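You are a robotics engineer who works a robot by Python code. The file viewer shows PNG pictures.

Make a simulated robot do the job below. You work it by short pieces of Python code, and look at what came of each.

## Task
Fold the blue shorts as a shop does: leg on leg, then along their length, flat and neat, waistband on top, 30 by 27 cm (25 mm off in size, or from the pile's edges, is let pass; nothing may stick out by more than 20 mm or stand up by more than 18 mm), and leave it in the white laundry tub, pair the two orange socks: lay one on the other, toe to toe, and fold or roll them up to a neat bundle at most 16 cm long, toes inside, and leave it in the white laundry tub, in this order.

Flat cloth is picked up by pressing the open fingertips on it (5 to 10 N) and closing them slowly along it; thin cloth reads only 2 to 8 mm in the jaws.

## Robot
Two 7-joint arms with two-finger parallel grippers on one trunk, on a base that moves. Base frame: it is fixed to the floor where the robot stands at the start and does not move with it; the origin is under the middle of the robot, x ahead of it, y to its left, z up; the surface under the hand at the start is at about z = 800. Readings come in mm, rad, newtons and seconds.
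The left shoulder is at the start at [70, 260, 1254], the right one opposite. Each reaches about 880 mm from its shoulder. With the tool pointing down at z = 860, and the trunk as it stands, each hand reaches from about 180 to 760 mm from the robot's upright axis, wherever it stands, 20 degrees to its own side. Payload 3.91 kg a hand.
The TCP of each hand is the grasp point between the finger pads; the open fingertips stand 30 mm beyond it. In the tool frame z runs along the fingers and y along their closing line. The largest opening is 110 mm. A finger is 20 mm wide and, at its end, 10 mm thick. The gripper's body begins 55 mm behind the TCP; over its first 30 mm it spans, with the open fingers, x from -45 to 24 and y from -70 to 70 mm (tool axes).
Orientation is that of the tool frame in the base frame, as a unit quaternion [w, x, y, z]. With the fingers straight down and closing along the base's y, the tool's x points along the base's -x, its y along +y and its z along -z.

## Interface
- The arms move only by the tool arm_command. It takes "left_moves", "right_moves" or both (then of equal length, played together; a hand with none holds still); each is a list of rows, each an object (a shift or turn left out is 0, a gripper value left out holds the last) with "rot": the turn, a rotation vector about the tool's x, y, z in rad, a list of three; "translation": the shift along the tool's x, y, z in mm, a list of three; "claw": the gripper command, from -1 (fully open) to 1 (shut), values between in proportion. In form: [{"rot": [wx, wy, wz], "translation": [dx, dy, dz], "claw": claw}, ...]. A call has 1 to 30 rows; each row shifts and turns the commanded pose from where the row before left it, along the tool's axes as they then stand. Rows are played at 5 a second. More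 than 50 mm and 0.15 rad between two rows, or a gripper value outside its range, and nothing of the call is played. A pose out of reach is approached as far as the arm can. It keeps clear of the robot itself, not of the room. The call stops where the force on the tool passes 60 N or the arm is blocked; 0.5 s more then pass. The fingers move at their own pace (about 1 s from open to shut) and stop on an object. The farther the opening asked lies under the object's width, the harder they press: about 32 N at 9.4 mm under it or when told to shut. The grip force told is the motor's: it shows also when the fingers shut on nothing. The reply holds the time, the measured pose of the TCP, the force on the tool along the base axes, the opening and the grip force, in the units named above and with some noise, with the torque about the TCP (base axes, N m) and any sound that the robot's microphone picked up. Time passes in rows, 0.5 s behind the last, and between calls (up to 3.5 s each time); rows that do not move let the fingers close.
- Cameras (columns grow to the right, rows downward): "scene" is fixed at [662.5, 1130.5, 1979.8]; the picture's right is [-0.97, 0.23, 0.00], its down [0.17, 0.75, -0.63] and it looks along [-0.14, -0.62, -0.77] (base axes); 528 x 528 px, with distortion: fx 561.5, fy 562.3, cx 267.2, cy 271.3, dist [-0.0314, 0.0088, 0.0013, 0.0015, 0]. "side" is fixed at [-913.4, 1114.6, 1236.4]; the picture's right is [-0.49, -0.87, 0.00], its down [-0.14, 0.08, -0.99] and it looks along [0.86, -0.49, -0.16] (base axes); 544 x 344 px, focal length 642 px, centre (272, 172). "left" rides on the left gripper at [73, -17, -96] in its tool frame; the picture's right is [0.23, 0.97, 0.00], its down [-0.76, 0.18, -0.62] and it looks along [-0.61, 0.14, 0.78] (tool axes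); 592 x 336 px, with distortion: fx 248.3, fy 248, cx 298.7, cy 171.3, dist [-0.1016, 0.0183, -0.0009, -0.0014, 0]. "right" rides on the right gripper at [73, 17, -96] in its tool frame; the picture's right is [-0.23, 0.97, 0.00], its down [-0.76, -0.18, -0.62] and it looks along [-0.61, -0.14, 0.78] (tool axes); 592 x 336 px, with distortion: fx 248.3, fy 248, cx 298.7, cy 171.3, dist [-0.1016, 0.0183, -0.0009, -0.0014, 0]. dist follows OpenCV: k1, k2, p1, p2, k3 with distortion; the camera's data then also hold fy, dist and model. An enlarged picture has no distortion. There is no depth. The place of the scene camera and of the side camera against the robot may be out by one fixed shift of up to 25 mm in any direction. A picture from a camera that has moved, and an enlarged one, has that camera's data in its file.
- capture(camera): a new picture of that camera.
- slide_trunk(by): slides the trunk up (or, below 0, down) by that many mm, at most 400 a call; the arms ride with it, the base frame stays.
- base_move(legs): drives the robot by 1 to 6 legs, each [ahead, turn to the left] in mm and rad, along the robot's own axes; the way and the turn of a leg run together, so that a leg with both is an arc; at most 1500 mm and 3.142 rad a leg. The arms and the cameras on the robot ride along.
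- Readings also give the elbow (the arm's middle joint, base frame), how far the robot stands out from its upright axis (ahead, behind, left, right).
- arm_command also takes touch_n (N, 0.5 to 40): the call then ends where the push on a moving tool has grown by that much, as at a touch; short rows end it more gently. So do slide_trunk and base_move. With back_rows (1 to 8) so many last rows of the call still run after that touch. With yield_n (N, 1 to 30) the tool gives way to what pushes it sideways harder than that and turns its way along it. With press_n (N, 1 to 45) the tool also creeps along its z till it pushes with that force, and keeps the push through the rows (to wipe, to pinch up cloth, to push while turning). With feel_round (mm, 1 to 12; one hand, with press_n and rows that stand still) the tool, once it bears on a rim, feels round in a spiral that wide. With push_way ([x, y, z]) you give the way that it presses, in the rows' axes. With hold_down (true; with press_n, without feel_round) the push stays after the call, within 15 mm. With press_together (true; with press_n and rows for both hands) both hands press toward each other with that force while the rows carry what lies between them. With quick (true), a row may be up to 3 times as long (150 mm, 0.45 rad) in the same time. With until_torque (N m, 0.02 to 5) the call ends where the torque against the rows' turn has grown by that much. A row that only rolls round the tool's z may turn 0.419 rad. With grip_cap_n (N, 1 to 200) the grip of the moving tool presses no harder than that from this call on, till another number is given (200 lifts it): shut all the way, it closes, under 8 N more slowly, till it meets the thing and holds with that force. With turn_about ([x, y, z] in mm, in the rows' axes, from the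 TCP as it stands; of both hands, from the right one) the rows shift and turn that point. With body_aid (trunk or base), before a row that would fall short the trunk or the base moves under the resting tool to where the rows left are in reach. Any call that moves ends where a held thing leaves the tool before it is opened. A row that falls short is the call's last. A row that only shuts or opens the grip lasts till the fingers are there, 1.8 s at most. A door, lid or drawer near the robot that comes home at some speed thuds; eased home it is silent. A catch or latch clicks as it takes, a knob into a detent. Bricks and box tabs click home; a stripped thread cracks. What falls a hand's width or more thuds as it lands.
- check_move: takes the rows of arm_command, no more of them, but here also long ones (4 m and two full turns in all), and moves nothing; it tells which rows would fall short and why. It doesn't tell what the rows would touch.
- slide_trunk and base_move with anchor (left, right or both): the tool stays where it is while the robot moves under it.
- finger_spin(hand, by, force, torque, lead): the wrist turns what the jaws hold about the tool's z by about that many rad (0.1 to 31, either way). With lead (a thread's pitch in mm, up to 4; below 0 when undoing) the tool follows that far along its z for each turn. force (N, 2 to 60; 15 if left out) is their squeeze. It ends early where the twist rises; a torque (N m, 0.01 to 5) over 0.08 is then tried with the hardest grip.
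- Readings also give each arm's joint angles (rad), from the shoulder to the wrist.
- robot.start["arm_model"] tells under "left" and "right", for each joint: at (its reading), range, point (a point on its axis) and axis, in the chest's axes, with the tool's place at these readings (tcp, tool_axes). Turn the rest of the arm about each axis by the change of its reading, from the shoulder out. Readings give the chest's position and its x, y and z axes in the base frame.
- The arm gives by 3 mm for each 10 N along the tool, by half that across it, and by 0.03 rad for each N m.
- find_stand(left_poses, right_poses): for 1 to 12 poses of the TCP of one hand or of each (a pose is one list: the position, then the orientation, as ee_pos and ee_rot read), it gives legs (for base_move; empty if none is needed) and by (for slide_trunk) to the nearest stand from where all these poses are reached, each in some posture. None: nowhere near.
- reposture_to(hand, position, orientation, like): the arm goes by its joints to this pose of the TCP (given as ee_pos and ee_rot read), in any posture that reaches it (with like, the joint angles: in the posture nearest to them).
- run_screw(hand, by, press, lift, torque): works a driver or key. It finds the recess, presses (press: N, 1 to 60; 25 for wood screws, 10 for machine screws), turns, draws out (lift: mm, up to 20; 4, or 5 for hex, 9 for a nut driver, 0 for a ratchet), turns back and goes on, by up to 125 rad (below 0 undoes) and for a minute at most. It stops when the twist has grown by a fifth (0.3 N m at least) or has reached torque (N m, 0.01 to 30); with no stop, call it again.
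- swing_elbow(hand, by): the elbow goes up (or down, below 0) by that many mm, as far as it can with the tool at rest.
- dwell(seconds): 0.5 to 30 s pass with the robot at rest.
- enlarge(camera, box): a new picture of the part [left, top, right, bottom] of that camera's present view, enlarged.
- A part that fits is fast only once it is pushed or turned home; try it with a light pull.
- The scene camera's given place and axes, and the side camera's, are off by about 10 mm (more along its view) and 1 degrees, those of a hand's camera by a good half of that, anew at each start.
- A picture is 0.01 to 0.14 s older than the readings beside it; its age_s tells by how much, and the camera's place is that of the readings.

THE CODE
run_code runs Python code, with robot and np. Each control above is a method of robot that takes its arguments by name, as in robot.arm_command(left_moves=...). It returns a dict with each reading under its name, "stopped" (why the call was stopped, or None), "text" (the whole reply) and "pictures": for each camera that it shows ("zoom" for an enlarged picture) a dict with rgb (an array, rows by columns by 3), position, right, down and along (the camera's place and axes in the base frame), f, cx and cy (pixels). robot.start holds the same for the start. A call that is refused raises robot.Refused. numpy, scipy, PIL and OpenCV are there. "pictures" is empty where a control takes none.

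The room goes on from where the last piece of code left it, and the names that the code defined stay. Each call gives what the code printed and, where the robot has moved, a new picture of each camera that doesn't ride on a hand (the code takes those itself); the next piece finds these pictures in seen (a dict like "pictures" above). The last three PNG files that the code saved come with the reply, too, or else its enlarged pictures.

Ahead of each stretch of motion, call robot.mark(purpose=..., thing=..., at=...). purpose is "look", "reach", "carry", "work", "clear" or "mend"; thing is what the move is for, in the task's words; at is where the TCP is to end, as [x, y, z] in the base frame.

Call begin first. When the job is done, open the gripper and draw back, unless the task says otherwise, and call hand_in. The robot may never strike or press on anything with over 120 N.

Request:
begin()

```text
The code runs in /workdir/runs/start0.
t: 0.0
left_ee_pos: [483.8, 408.3, 1086.7]
left_ee_rot: [0.0, 0.0, 1.0, 0.0]
left_force: [0.0, 0.0, 0.0]
left_ft_torque: [0.0, 0.0, 0.0]
left_finger_gap: 110.0
left_finger_force: 0.1
left_joint angles: [-0.733, 2.391, 0.52, 1.913, -1.004, 0.414, 2.538]
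left_elbow: [282.0, 507.0, 1450.0]
right_ee_pos: [457.0, -3.8, 1144.9]
right_ee_rot: [0.0, 0.0, 1.0, 0.0]
right_force: [0.0, 0.0, 0.0]
right_ft_torque: [0.0, 0.0, 0.0]
right_finger_gap: 110.0
right_finger_force: 0.0
right_joint angles: [2.466, -0.127, -2.314, 1.819, -0.531, 0.681, -2.742]
right_elbow: [319.0, -189.0, 1531.0]
trunk travel left (down, up): [-764.0, 176.0]
robot x, y, heading: [-0.3, 1.2, -0.005]
stands out: [540.0, 280.0, 590.0, 320.0]
chest position: [0.2, 0.2, 1254.0]
chest axes: [[1.0, 0.0, -0.0002], [0.0, 1.0, -0.0002], [0.0002, 0.0002, 1.0]]
at 0 s; pictures: scene, side
```

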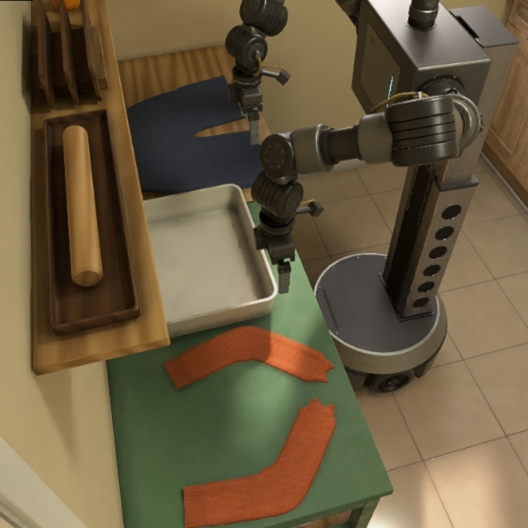

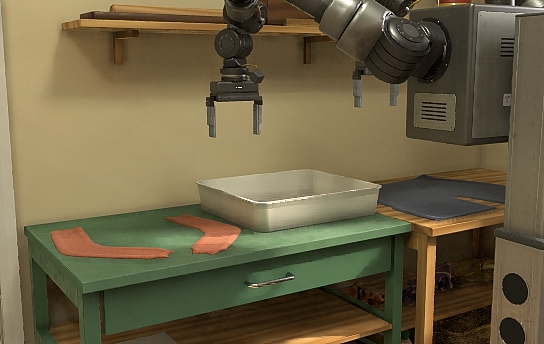

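```python
import numpy as np, cv2, json
from PIL import Image
print(robot.start.keys())
for k,v in robot.start.items():
    if k not in('pictures','text'): print(k, v)
P={}
for c in ['scene','side','left','right']:
    r=robot.capture(camera=c)
    P[c]=r['pictures'][c]
    print(c,{k:v for k,v in P[c].items() if k!='rgb'})
def save(p,name,s=2):
    im=Image.fromarray(p['rgb'] if isinstance(p,dict) else p)
    im=im.resize((int(im.width*s),int(im.height*s)),Image.LANCZOS); im.save(name)
save(P['scene'],'scene.png');save(P['left'],'left.png');save(P['right'],'right.png')
```

```text
dict_keys(['stopped', 'text', 't', 'left_ee_pos', 'left_ee_rot', 'left_force', 'left_ft_torque', 'left_finger_gap', 'left_finger_force', 'left_joint angles', 'left_elbow', 'right_ee_pos', 'right_ee_rot', 'right_force', 'right_ft_torque', 'right_finger_gap', 'right_finger_force', 'right_joint angles', 'right_elbow', 'trunk travel left (down, up)', 'robot x, y, heading', 'stands out', 'chest position', 'chest axes', 'pictures', 'arm_model'])
stopped None
t 0.0
left_ee_pos [483.8, 408.3, 1086.7]
left_ee_rot [0.0, 0.0, 1.0, 0.0]
left_force [0.0, 0.0, 0.0]
left_ft_torque [0.0, 0.0, 0.0]
left_finger_gap 110.0
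left_finger_force 0.1
left_joint angles [-0.733, 2.391, 0.52, 1.913, -1.004, 0.414, 2.538]
left_elbow [282.0, 507.0, 1450.0]
right_ee_pos [457.0, -3.8, 1144.9]
right_ee_rot [0.0, 0.0, 1.0, 0.0]
right_force [0.0, 0.0, 0.0]
right_ft_torque [0.0, 0.0, 0.0]
right_finger_gap 110.0
right_finger_force 0.0
right_joint angles [2.466, -0.127, -2.314, 1.819, -0.531, 0.681, -2.742]
right_elbow [319.0, -189.0, 1531.0]
trunk travel left (down, up) [-764.0, 176.0]
robot x, y, heading [-0.3, 1.2, -0.005]
stands out [540.0, 280.0, 590.0, 320.0]
chest position [0.2, 0.2, 1254.0]
chest axes [[1.0, 0.0, -0.0002], [0.0, 1.0, -0.0002], [0.0002, 0.0002, 1.0]]
arm_model {'left': {'at': [-0.73304, 2.39093, 0.52098, 1.9134, -1.00426, 0.41329, 2.53719], 'range': [[-1.15192, 2.96706], [-0.40143, 2.56563], [-2.56563, 2.56563], [0.03491, 2.51327], [-1.46608, 1.46608], [-2.00713, 2.00713], [-3.00197, 3.00197]], 'point': [[69.8, 187.6, 0.1], [69.8, 259.9, 0.1], [125.3, 337.3, 61.8], [281.9, 506.7, 195.7], [457.7, 390.1, 94.1], [483.4, 407.8, 23.1], [483.4, 407.9, -31.9]], 'axis': [[0.0, -1.0, -0.0002], [0.7433, 0.0001, -0.6689], [-0.4892, -0.682, -0.5437], [-0.0258, 0.6344, -0.7726], [-0.7536, -0.5202, -0.4019], [-0.5681, 0.823, 0.0], [-0.0002, -0.0002, 1.0]], 'slides': [False, False, False, False, False, False, False], 'tcp': [483.4, 407.9, -166.9], 'tool_axes': [[-1.0, 0.0002, -0.0002], [0.0002, 1.0, 0.0002], [0.0002, 0.0002, -1.0]]}, 'right': {'at': [2.4658, -0.12723, -2.31396, 1.81811, -0.53023, 0.68033, -2.74278], 'range': [[-1.15192, 2.96706], [-0.40143, 2.56563], [-2.56563, 2.56563], [0.03491, 2.51327], [-1.46608, 1.46608], [-2.00713, 2.00713], [-3.00197, 3.00197]], 'point': [[69.8, -188.0, 0.1], [69.8, -260.4, 0.0], [140.2, -246.0, 87.9], [319.1, -189.7, 277.5], [411.7, -23.2, 141.5], [456.6, -4.3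, 81.2], [456.6, -4.2, 26.2]], 'axis': [[0.0, -1.0, -0.0002], [0.7803, 0.0001, -0.6254], [0.6204, 0.1268, 0.774], [-0.6283, 0.6711, 0.3936], [0.7164, 0.3018, 0.629], [-0.3885, 0.9214, 0.0005], [-0.0002, 0.0004, -1.0]], 'slides': [False, False, False, False, False, False, False], 'tcp': [456.6, -4.2, -108.8], 'tool_axes': [[-1.0, -0.0002, 0.0002], [-0.0002, 1.0, 0.0004], [-0.0002, 0.0004, -1.0]]}}
scene {'position': array([ 662.5, 1130.5, 1979.8]), 'right': array([-0.9742,  0.2257,  0.    ]), 'down': array([ 0.1747,  0.7542, -0.6329]), 'along': array([-0.1428, -0.6166, -0.7742]), 'f': 561.5, 'cx': 267.2, 'cy': 271.3, 'fy': 562.3, 'dist': array([-0.0314,  0.0088,  0.0013,  0.0015,  0.    ]), 'model': 'radial', 'age_s': 0.133}
side {'position': array([-913.4, 1114.6, 1236.4]), 'right': array([-0.4942, -0.8694,  0.    ]), 'down': array([-0.1424,  0.0809, -0.9865]), 'along': array([ 0.8576, -0.4875, -0.1638]), 'f': 641.9, 'cx': 272.0, 'cy': 172.0, 'age_s': 0.108}
left {'position': array([ 410.1,  391.8, 1182.1]), 'right': array([-0.2276,  0.9738, -0.0015]), 'down': array([0.7615, 0.1789, 0.623 ]), 'along': array([ 0.6068,  0.1407, -0.7823]), 'f': 248.3, 'cx': 298.7, 'cy': 171.3, 'fy': 248.0, 'dist': array([-0.1016,  0.0183, -0.0009, -0.0014,  0.    ]), 'model': 'radial', 'age_s': 0.126}
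right {'position': array([ 384.5,   12.6, 1241.2]), 'right': array([ 0.2264,  0.974 , -0.0011]), 'down': array([ 0.7619, -0.1765,  0.6232]), 'along': array([ 0.6068, -0.142 , -0.7821]), 'f': 248.3, 'cx': 298.7, 'cy': 171.3, 'fy': 248.0, 'dist': array([-0.1016,  0.0183, -0.0009, -0.0014,  0.    ]), 'model': 'radial', 'age_s': 0.135}
at 0 s; pictures: scene.png, left.png, right.png
```

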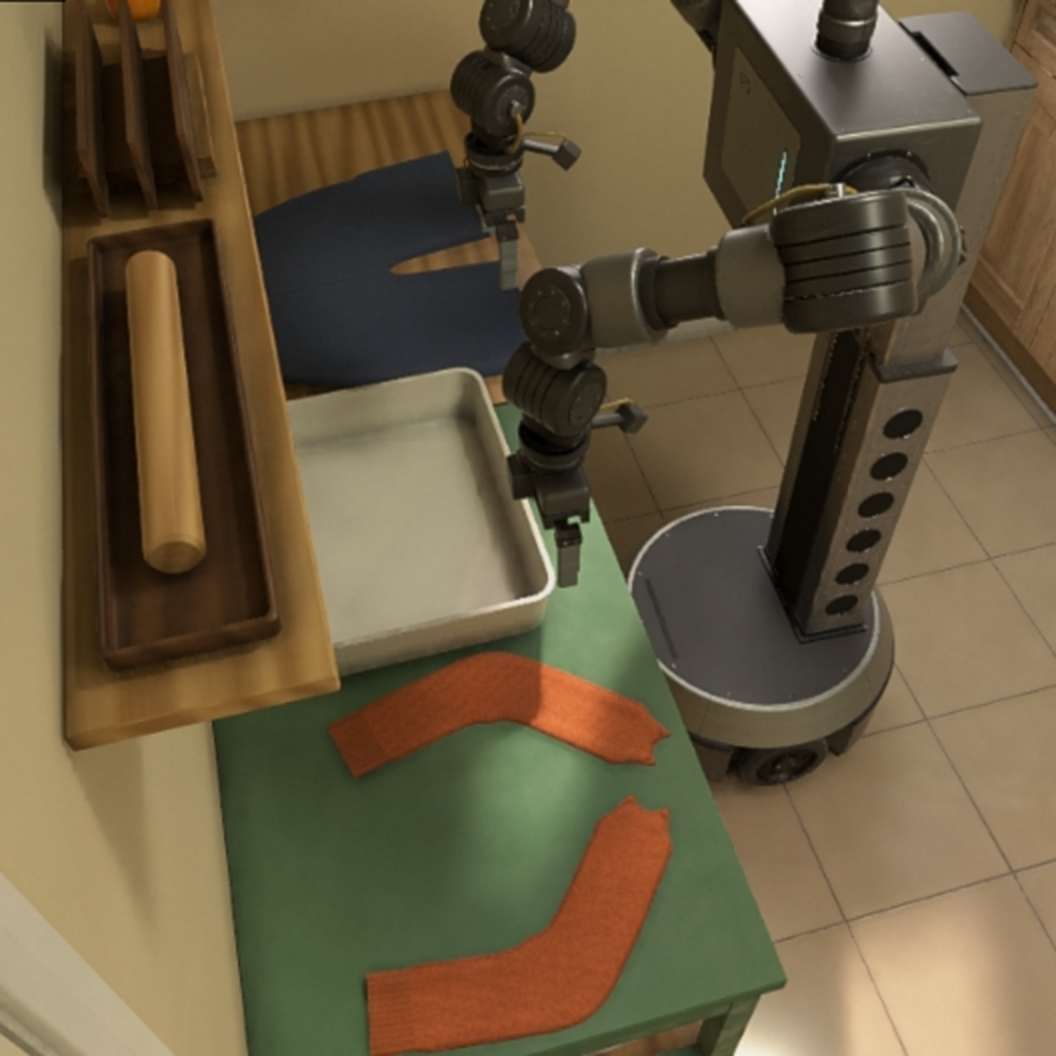

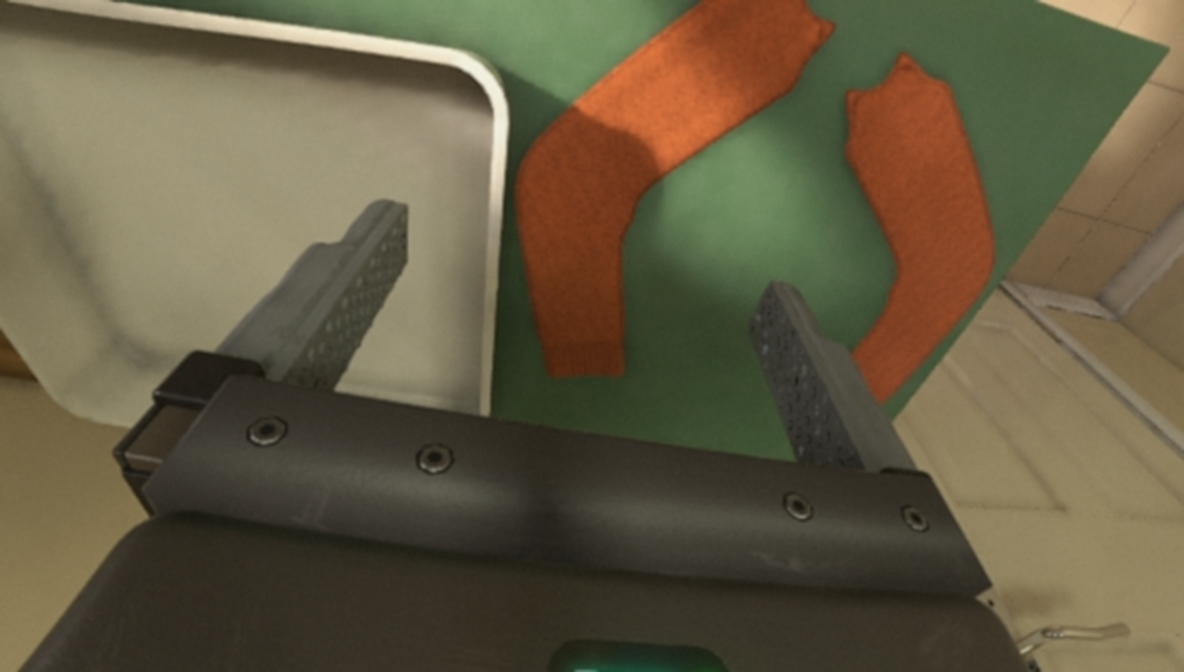

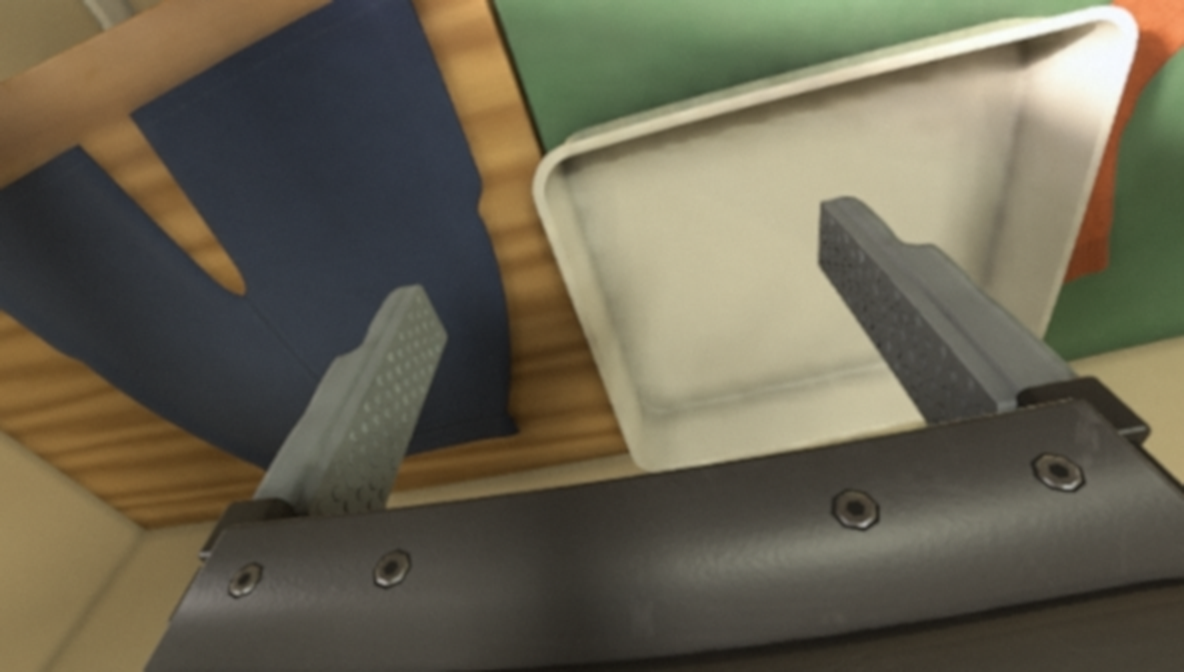

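```python
def proj(p,X):
    X=np.asarray(X,float); d=X-p['position']
    z=d@p['along']; x=d@p['right']/z; y=d@p['down']/z
    k=p.get('dist')
    if k is not None:
        r2=x*x+y*y; rad=1+k[0]*r2+k[1]*r2*r2+k[4]*r2**3
        xd=x*rad+2*k[2]*x*y+k[3]*(r2+2*x*x); yd=y*rad+k[2]*(r2+2*y*y)+2*k[3]*x*y
        bad=(r2>3.2)|(z<=0)
    else: xd,yd=x,y; bad=z<=0
    u=p['f']*xd+p['cx']; v=p.get('fy',p['f'])*yd+p['cy']
    u=np.where(bad,-1e4,u)
    return np.stack([u,v],-1)
def ray(p,u,v):
    xd=(u-p['cx'])/p['f']; yd=(v-p['cy'])/p.get('fy',p['f'])
    x,y=xd,yd; k=p.get('dist')
    if k is not None:
        for i in range(50):
            r2=x*x+y*y; rad=1+k[0]*r2+k[1]*r2*r2+k[4]*r2**3
            x=(xd-(2*k[2]*x*y+k[3]*(r2+2*x*x)))/rad; y=(yd-(k[2]*(r2+2*y*y)+2*k[3]*x*y))/rad
    d=p['along']+x*p['right']+y*p['down']; return d/np.linalg.norm(d)
def hit(p,u,v,z):
    d=ray(p,u,v); return p['position']+d*(z-p['position'][2])/d[2]
def tri(obs):
    A=np.zeros((3,3));b=np.zeros(3)
    for p,u,v in obs:
        d=ray(p,u,v);M=np.eye(3)-np.outer(d,d);A+=M;b+=M@p['position']
    X=np.linalg.solve(A,b)
    return X,[np.round(np.linalg.norm(np.cross(X-p['position'],ray(p,u,v))),1) for p,u,v in obs]
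def ortho(p,z,x0,x1,y0,y1,s=1.0,grid=50,gain=1.0):
    # x up, y left
    xs=np.arange(x1,x0,-1/s); ys=np.arange(y1,y0,-1/s)
    Y,X=np.meshgrid(ys,xs)
    uv=proj(p,np.stack([X,Y,np.full_like(X,z)],-1)).astype(np.float32)
    im=cv2.remap(p['rgb'],uv[...,0],uv[...,1],cv2.INTER_CUBIC)
    im=np.clip(im.astype(float)*gain,0,255).astype(np.uint8)
    if grid:
        ov=im.copy()
        for x in np.arange(np.ceil(x0/grid)*grid,x1,grid):
            r=int(round((x1-x)*s)); cv2.line(ov,(0,r),(im.shape[1],r),(255,255,255),1)
        for y in np.arange(np.ceil(y0/grid)*grid,y1,grid):
            c=int(round((y1-y)*s)); cv2.line(ov,(c,0),(c,im.shape[0]),(255,255,255),1)
        im=cv2.addWeighted(ov,0.25,im,0.75,0)
        for x in np.arange(np.ceil(x0/grid)*grid,x1,grid):
            r=int(round((x1-x)*s)); cv2.putText(im,str(int(x)),(2,r-2),0,0.38,(255,255,0),1)
        for y in np.arange(np.ceil(y0/grid)*grid,y1,grid):
            c=int(round((y1-y)*s)); cv2.putText(im,str(int(y)),(c+2,12),0,0.38,(0,255,255),1)
    return im
def sv(im,name): Image.fromarray(im).save(name)
sv(ortho(P['scene'],800,250,1100,-900,1000,0.75,100,1.3),'o_scene.png')
sv(ortho(P['right'],800,250,1100,-900,500,1,100,1.3),'o_right.png')
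sv(ortho(P['left'],800,250,1100,0,1000,1,100,1.3),'o_left.png')
```

```text
at 0 s; pictures: o_scene.png, o_right.png, o_left.png
```

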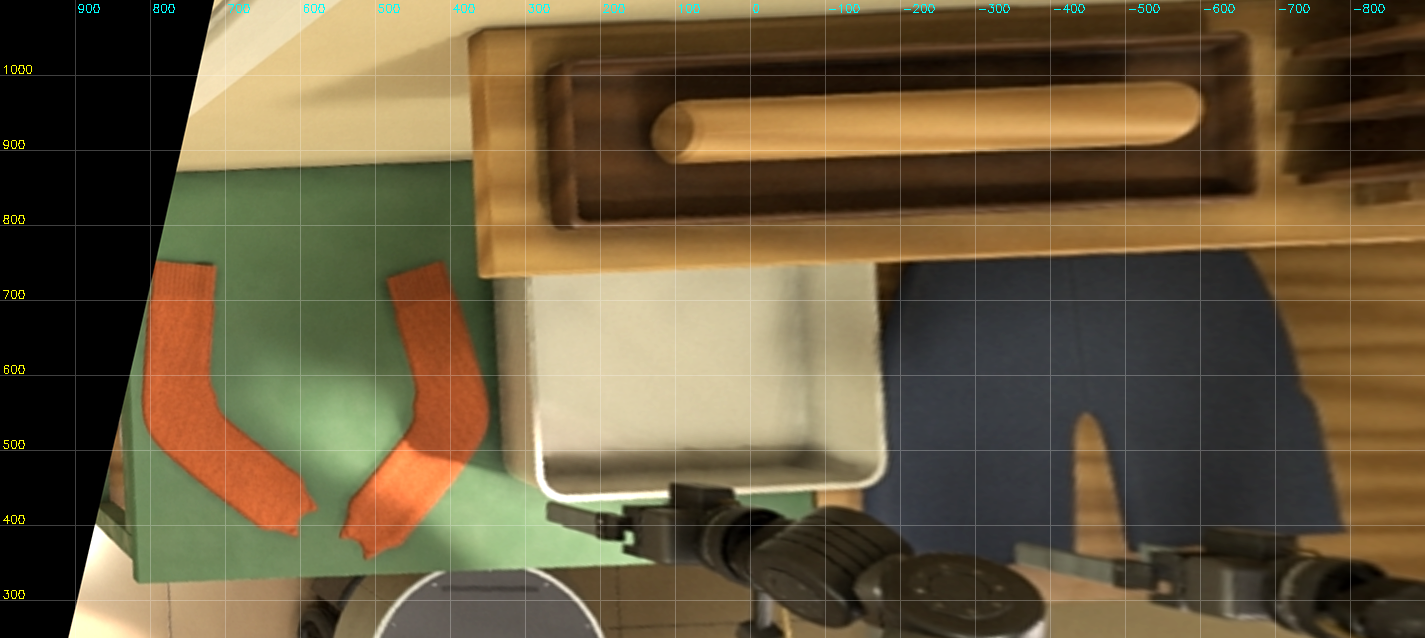

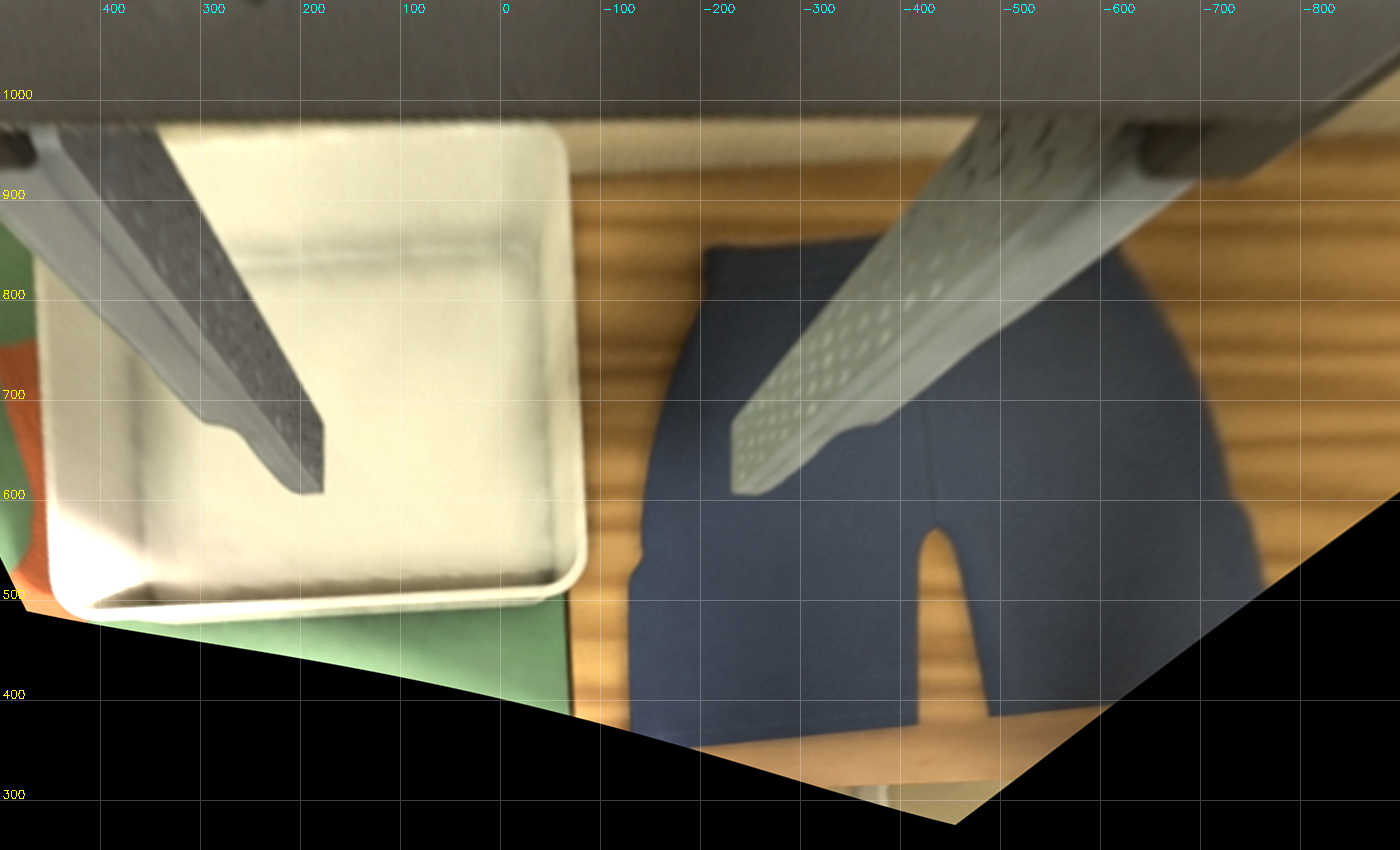

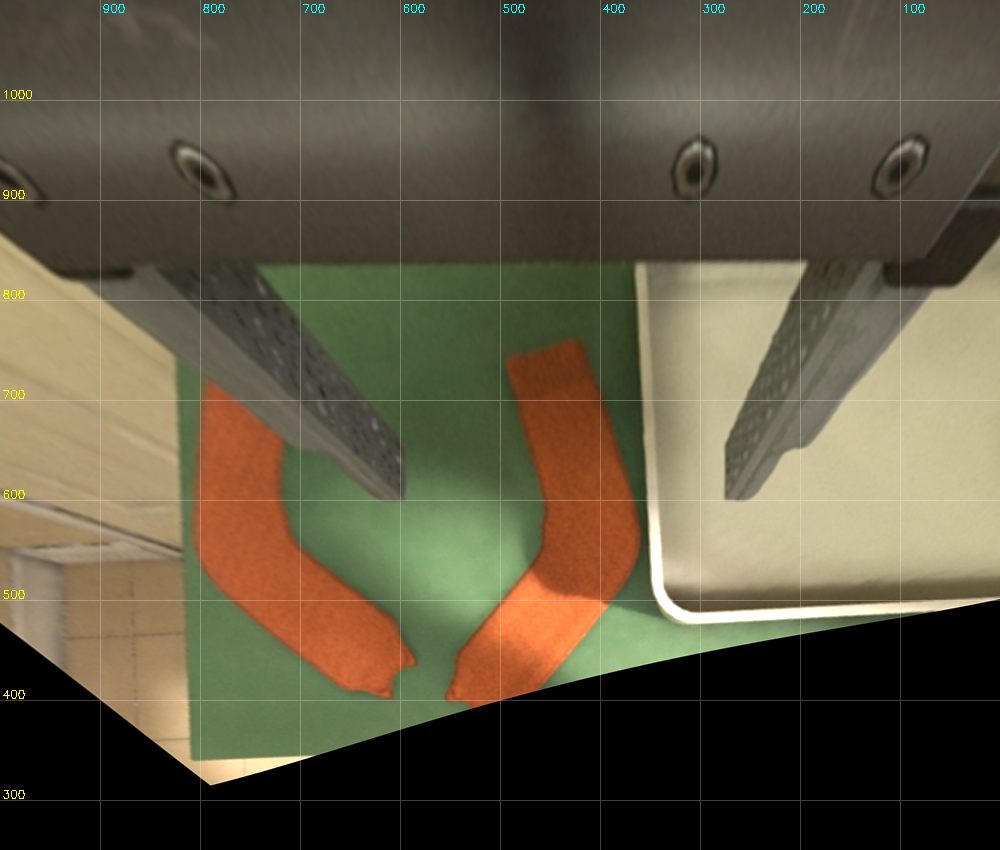

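```python
Z={}
def enl(cam,box,name=None,gain=1.0):
    r=robot.enlarge(camera=cam,box=box); p=r['pictures']['zoom']
    if name: sv(np.clip(p['rgb']*gain,0,255).astype(np.uint8),name)
    return p
Z['s1']=enl('scene',[110,40,290,220],'z1.png',1.5)
Z['d1']=enl('side',[350,140,520,260],'z2.png',1.3)
Z['r1']=enl('right',[0,0,300,280],'z3.png',1.5)
for k in Z: print(k,Z[k]['rgb'].shape,{a:b for a,b in Z[k].items() if a!='rgb'})
```

```text
s1 (528, 528, 3) {'position': array([ 662.5, 1130.5, 1979.8]), 'right': array([-0.9742,  0.2257,  0.    ]), 'down': array([ 0.1747,  0.7542, -0.6329]), 'along': array([-0.1428, -0.6166, -0.7742]), 'f': 1627.9, 'cx': 461.2, 'cy': 676.5, 'age_s': 0.133}
d1 (344, 544, 3) {'position': array([-913.4, 1114.6, 1236.4]), 'right': array([-0.4942, -0.8694,  0.    ]), 'down': array([-0.1424,  0.0809, -0.9865]), 'along': array([ 0.8576, -0.4875, -0.1638]), 'f': 1840.1, 'cx': -195.3, 'cy': 91.7, 'age_s': 0.108}
r1 (335, 592, 3) {'position': array([ 384.5,   12.6, 1241.2]), 'right': array([ 0.2264,  0.974 , -0.0011]), 'down': array([ 0.7619, -0.1765,  0.6232]), 'along': array([ 0.6068, -0.142 , -0.7821]), 'f': 256.8, 'cx': 366.7, 'cy': 204.4, 'age_s': 0.135}
at 0 s; pictures: z1.png, z2.png, z3.png
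```

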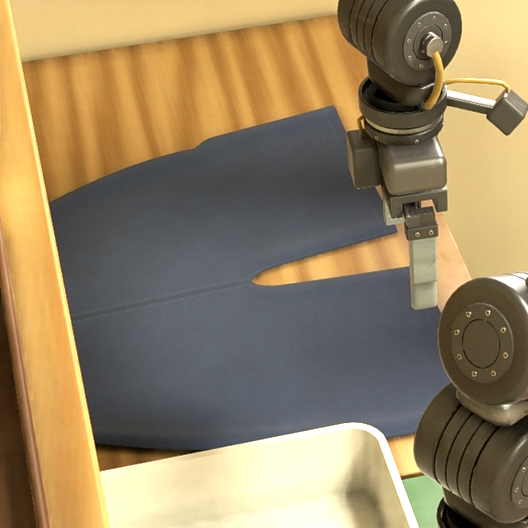

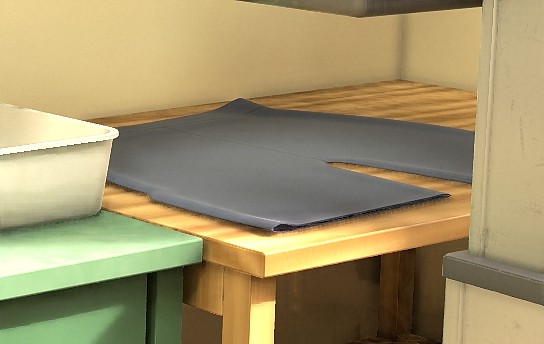

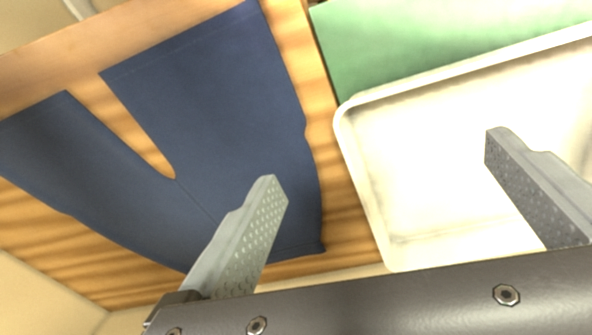

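```python
Z['d2']=enl('side',[370,160,470,225],'z1.png',1.5)
Z['d3']=enl('side',[180,140,400,280],'z2.png',1.2)
Z['d4']=enl('side',[20,180,260,330],'z3.png',1.2)
for k in ['d2','d3','d4']:
    im=Image.open({'d2':'z1.png','d3':'z2.png','d4':'z3.png'}[k]); im.resize((im.width*2,im.height*2),Image.LANCZOS).save({'d2':'z1.png','d3':'z2.png','d4':'z3.png'}[k])
```

```text
at 0 s; pictures: z1.png, z2.png, z3.png
```

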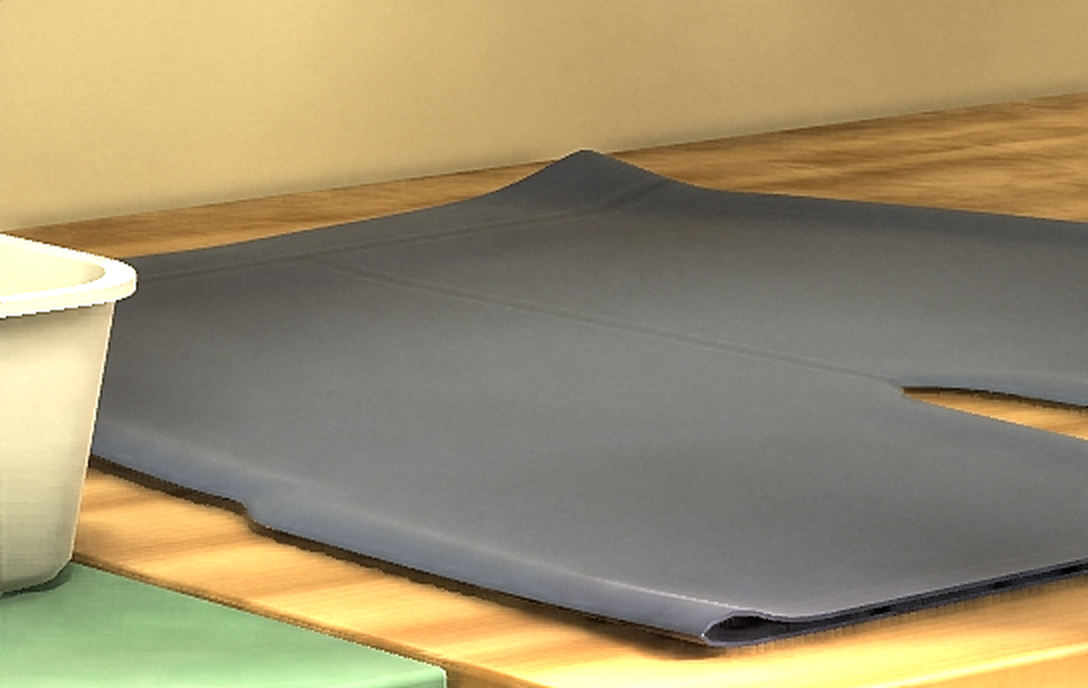

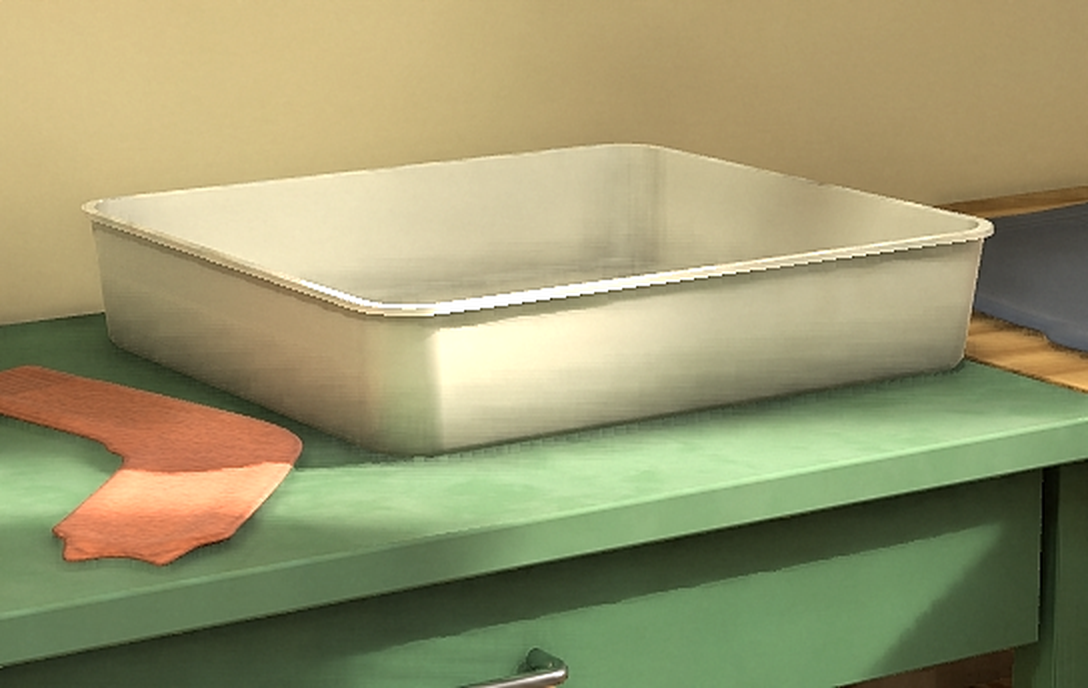

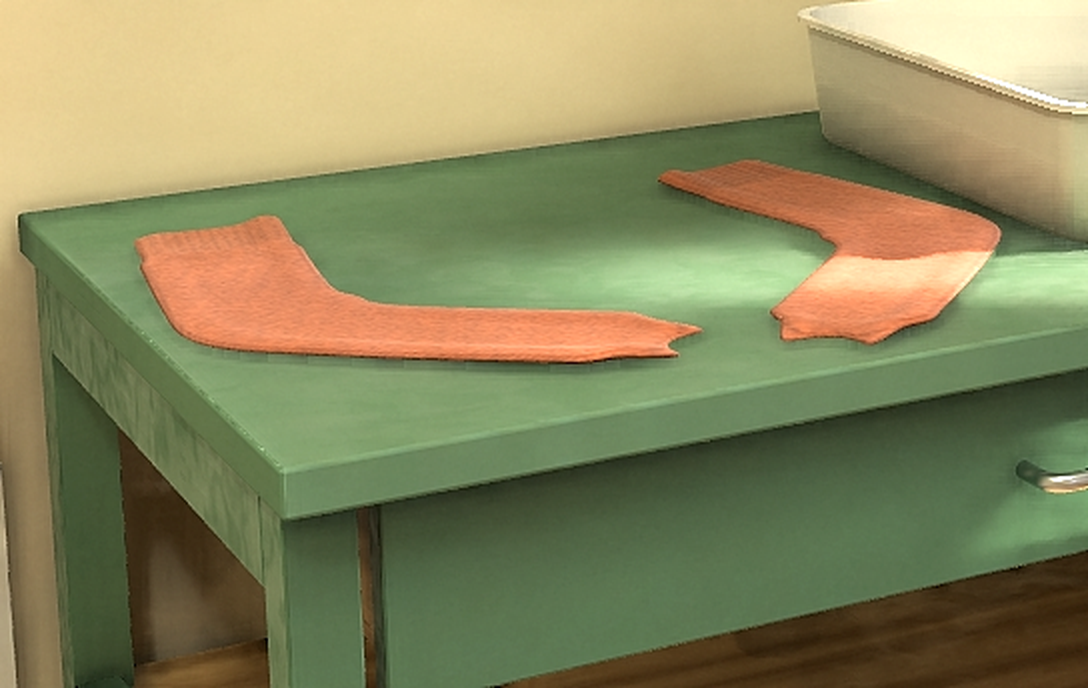

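```python
S,D,L,R=P['scene'],P['side'],P['left'],P['right']
def T(name,*obs):
    X,e=tri(obs); print(name,np.round(X),e); return X
# green table front-left corner
T('green corner',(S,785/2,984/2),(Z['d4'],285/2,473/2),(L,1169/2,47/2))
T('green corner SL',(S,785/2,984/2),(L,1169/2,47/2))
T('sockA toe tip',(S,630/2,795/2),(Z['d4'],702/2,329/2),(L,904/2,53/2))
T('sockB cuff c1',(S,357/2,777/2),(Z['d4'],659/2,179/2),(L,623/2,375/2))
T('sockB cuff c2',(S,329/2,727/2),(Z['d4'],752/2,161/2),(L,549/2,376/2))
T('crotch',(Z['s1'],252,281),(Z['d2'],903/2,390/2),(R,245/2,294/2))
T('crotch SR',(Z['s1'],252,281),(R,245/2,294/2))
T('hem inner left',(Z['d1'],451,196),(R,131/2,114/2))
T('tub corner near-left',(S,548/2,590/2),(Z['d3'],400/2,307/2),(L,488/2,66/2),(R,1131/2,14/2))
T('tub corner near-right',(S,476/2,373/2),(Z['d3'],985/2,225/2),(R,541/2,162/2))
T('tub corner far-right',(Z['d3'],630/2,145/2),(R,640/2,466/2))
T('shelf corner',(S,338/2,686/2),(D,81,21))
T('shelf wall corner',(S,70/2,745/2),(D,63,26))
print(hit(Z['d2'],588/2,150/2,800),hit(Z['d2'],588/2,150/2,820),hit(Z['d2'],588/2,150/2,830))
print('wood corner',hit(Z['d1'],265,253,800), 'far corner', hit(Z['d1'],400,80,800), hit(R,143/2,527/2,800))
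print('green r corner',hit(Z['d1'],202,238,800))
save(D,'side.png',2.5)
```

```text
green corner [335. 825. 801.] [np.float64(9.1), np.float64(13.7), np.float64(12.7)]
green corner SL [331. 819. 793.] [np.float64(7.1), np.float64(7.1)]
sockA toe tip [417. 600. 822.] [np.float64(14.7), np.float64(10.9), np.float64(13.9)]
sockB cuff c1 [729. 502. 818.] [np.float64(7.3), np.float64(15.6), np.float64(10.4)]
sockB cuff c2 [751. 431. 817.] [np.float64(7.4), np.float64(17.1), np.float64(11.1)]
crotch [ 557. -401.  826.] [np.float64(8.1), np.float64(8.9), np.float64(4.3)]
crotch SR [ 553. -385.  846.] [np.float64(0.2), np.float64(0.2)]
hem inner left [ 379. -395.  817.] [np.float64(2.5), np.float64(2.5)]
tub corner near-left [468. 349. 897.] [np.float64(6.0), np.float64(11.5), np.float64(4.4), np.float64(4.7)]
tub corner near-right [483. -42. 904.] [np.float64(7.8), np.float64(11.6), np.float64(8.1)]
tub corner far-right [860. -39. 888.] [np.float64(10.6), np.float64(10.6)]
shelf corner [ 701.  723. 1346.] [np.float64(6.7), np.float64(6.7)]
shelf wall corner [ 874.  729. 1343.] [np.float64(7.9), np.float64(7.9)]
[1018.65363659 -695.64309497  800.        ] [ 930.108557   -612.68053333  820.        ] [ 885.83601721 -571.19925251  830.        ]
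wood corner [ 344.65591307 -102.29588547  800.        ] far corner [ 1022.00600701 -1016.53964371   800.        ] [ 966.0218254  -991.45624299  800.        ]
green r corner [418.99491799 -90.2572977  800.        ]
at 0 s; pictures: side.png
```

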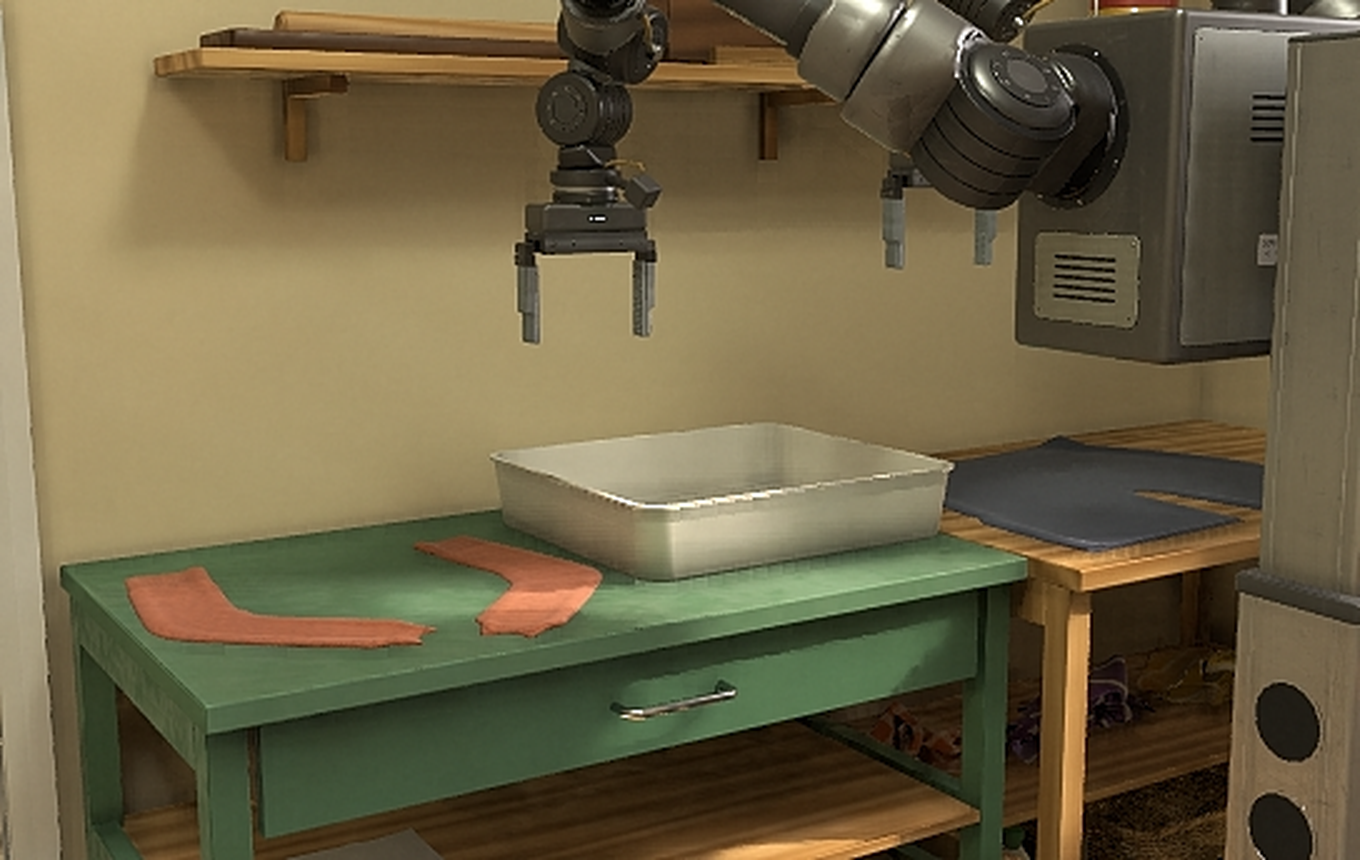

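```python
def enl2(cam,box,name,gain=1.0,s=2,gamma=1.0):
    p=enl(cam,box); im=np.clip(255*(p['rgb']/255.)**gamma*gain,0,255).astype(np.uint8)
    save(im,name,s); return p
Z['d5']=enl2('side',[320,220,520,344],'z1.png',1.2,2,0.6)
Z['s2']=enl2('scene',[290,230,470,410],'z2.png',1.2,2,0.8)
Z['s3']=enl2('scene',[250,100,420,270],'z3.png',1.2,2,0.8)
```

```text
at 0 s; pictures: z1.png, z2.png, z3.png
```

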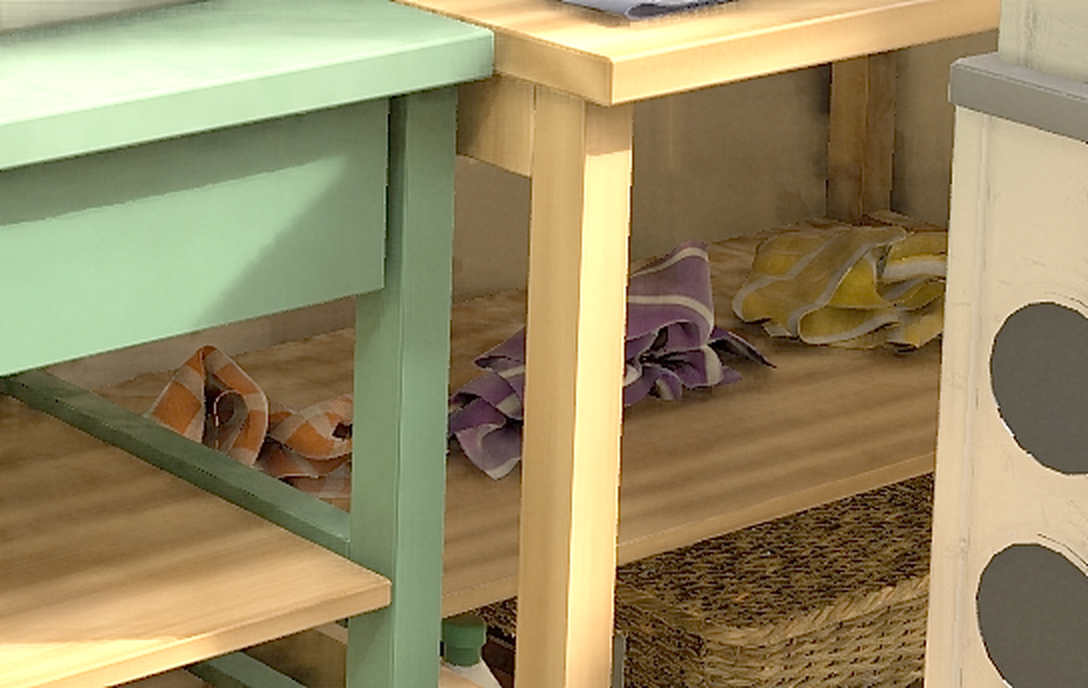

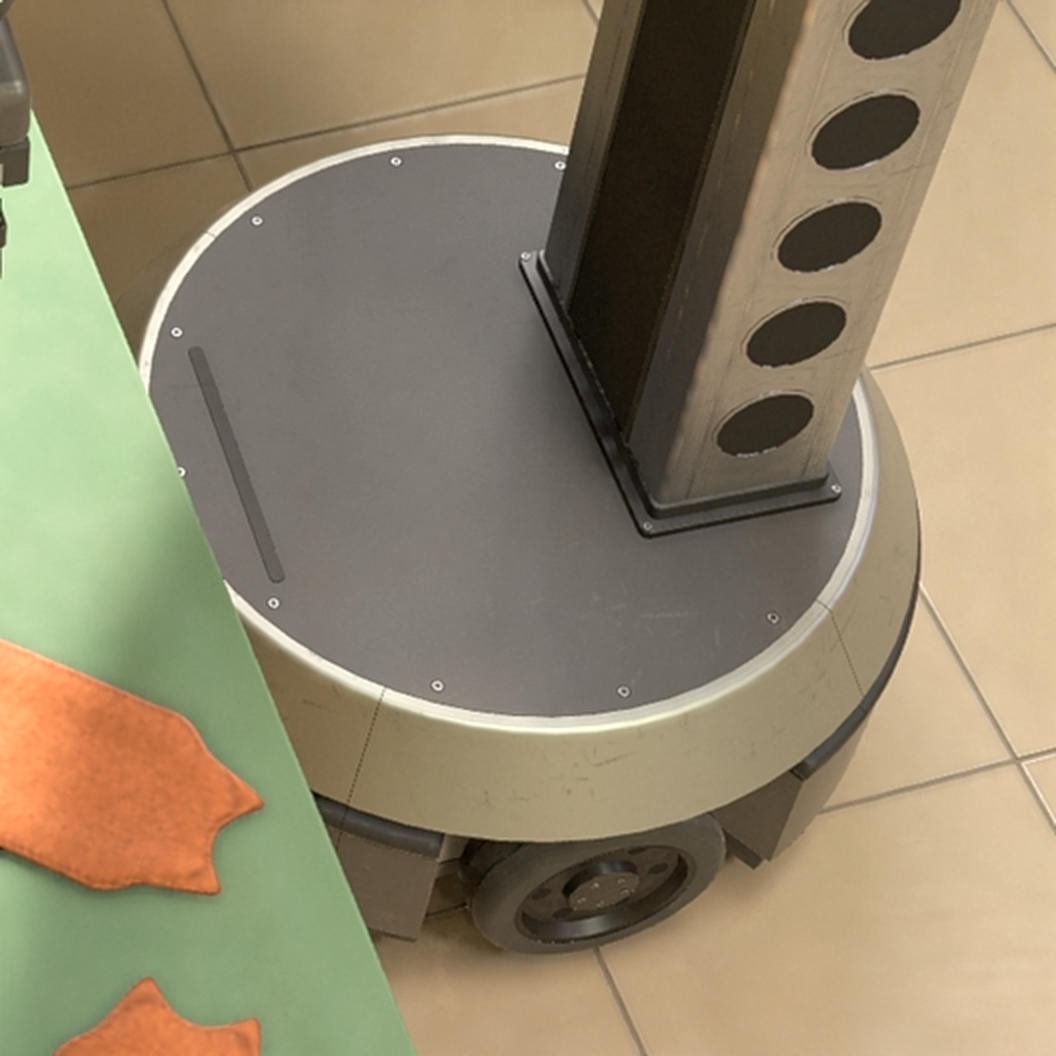

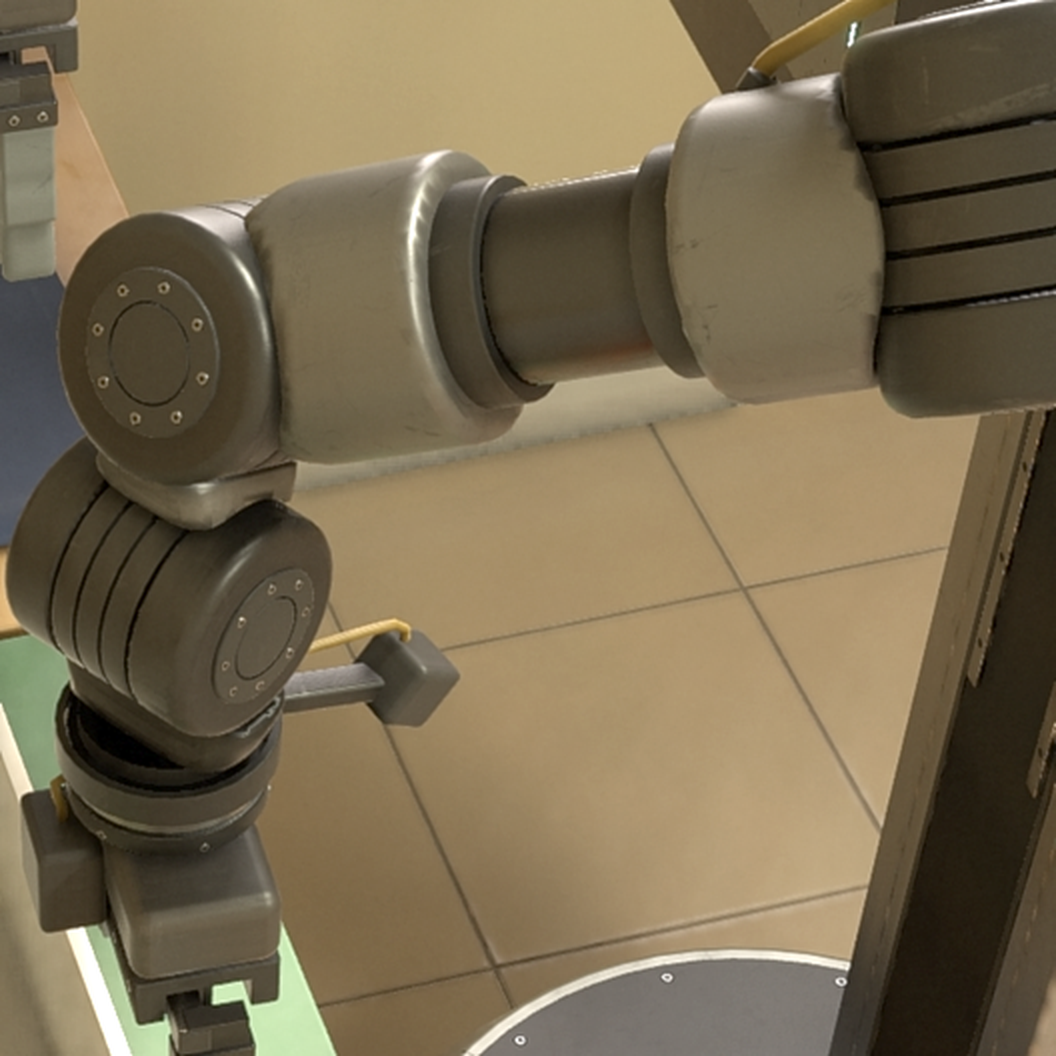

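```python
from scipy.spatial.transform import Rotation as Rot
from scipy.optimize import least_squares
AM=robot.start['arm_model']
def fk(h,q,full=False):
    m=AM[h]; Rm=np.eye(3); t=np.zeros(3); pts=[]
    for i in range(7):
        a=np.array(m['axis'][i]); a=a/np.linalg.norm(a); p=np.array(m['point'][i])
        pts.append(Rm@p+t)
        Ri=Rot.from_rotvec(a*(q[i]-m['at'][i])).as_matrix()
        t=Rm@(p-Ri@p)+t; Rm=Rm@Ri
    pos=Rm@np.array(m['tcp'])+t; Rt=Rm@np.array(m['tool_axes']).T
    return (pos,Rt,np.array(pts)) if full else (pos,Rt)
pts=np.array(AM['left']['point'])
print(np.linalg.norm(np.diff(pts,axis=0),axis=1), np.linalg.norm(pts[3]-pts[1]))
def q2R(q): return Rot.from_quat([q[1],q[2],q[3],q[0]]).as_matrix()
def R2q(Rm):
    x,y,z,w=Rot.from_matrix(Rm).as_quat(); return [float(w),float(x),float(y),float(z)]
R0=q2R([0,0,1,0])
def Rz(a): return Rot.from_euler('z',a,degrees=True).as_matrix()
def Ry(a): return Rot.from_euler('y',a,degrees=True).as_matrix()
def Rx(a): return Rot.from_euler('x',a,degrees=True).as_matrix()
for x in [780,800,820,850]:
  for tilt in [0,20,35]:
    q=R2q(Ry(-tilt)@R0)
    r=robot.find_stand(left_poses=[[x,260,830]+q])
    print(x,tilt,{k:v for k,v in r.items() if k in('legs','by')} if isinstance(r,dict) else r)
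print(r)
print('floor/wall', hit(Z['s3'],330/2,490/2,0),hit(Z['s3'],735/2,405/2,0))
print('basket',hit(Z['d5'],700/2,625/2,400),hit(Z['d5'],700/2,625/2,450),hit(Z['d5'],700/2,625/2,480))
print('shelf low',hit(Z['d5'],620/2,560/2,500),hit(Z['d5'],620/2,560/2,540))
print('wood corner',hit(Z['d5'],612/2,58/2,800),hit(Z['d5'],612/2,58/2,810),hit(Z['d5'],494/2,32/2,800),hit(Z['d5'],494/2,32/2,810))
```

```text
[ 72.3        113.48083539 266.73794256 234.14474156  77.55501273
  55.00009091] 379.67882479801267
780 0 {'legs': [[0.0, 1.107], [167.7, 0.0], [0.0, -1.63]], 'by': -100.0}
780 20 {'legs': [[0.0, -0.524]], 'by': -100.0}
780 35 {'legs': [[0.0, -0.262]], 'by': -200.0}
800 0 {'legs': [[0.0, 1.107], [167.7, 0.0], [0.0, -1.63]], 'by': -100.0}
800 20 {'legs': [[0.0, -0.524]], 'by': -200.0}
800 35 {'legs': [[0.0, -0.524]], 'by': -100.0}
820 0 {'legs': [[0.0, 1.107], [167.7, 0.0], [0.0, -1.63]], 'by': -200.0}
820 20 {'legs': [[0.0, 1.107], [167.7, 0.0], [0.0, -1.63]], 'by': 0.0}
820 35 {'legs': [[0.0, -0.524]], 'by': -100.0}
850 0 {'legs': [[0.0, 1.107], [167.7, 0.0], [0.0, -2.154]], 'by': -100.0}
850 20 {'legs': [[0.0, 1.107], [167.7, 0.0], [0.0, -1.63]], 'by': -100.0}
850 35 {'legs': [[0.0, -0.524]], 'by': -200.0}
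{'stopped': None, 'text': 'legs: [[0.0, -0.524]]\nby: -200.0', 'legs': [[0.0, -0.524]], 'by': -200.0, 'pictures': {}}
floor/wall [-2.98680191e+01 -1.01808361e+03  2.27373675e-13] [ -403.16757693 -1045.17902338     0.        ]
basket [ 484.94313737 -325.75434118  400.        ] [ 401.35017125 -239.64994489  450.        ] [ 351.19439157 -187.98730712  480.        ]
shelf low [ 401.68823295 -178.36563496  500.        ] [ 330.25486885 -108.1339329   540.        ]
wood corner [ 345.48543781 -102.86730747  800.        ] [316.63838378 -74.96933984 810.        ] [415.49340864 -87.9758699  800.        ] [385.04213897 -60.41913594 810.        ]
at 0 s; pictures: scene, side
```

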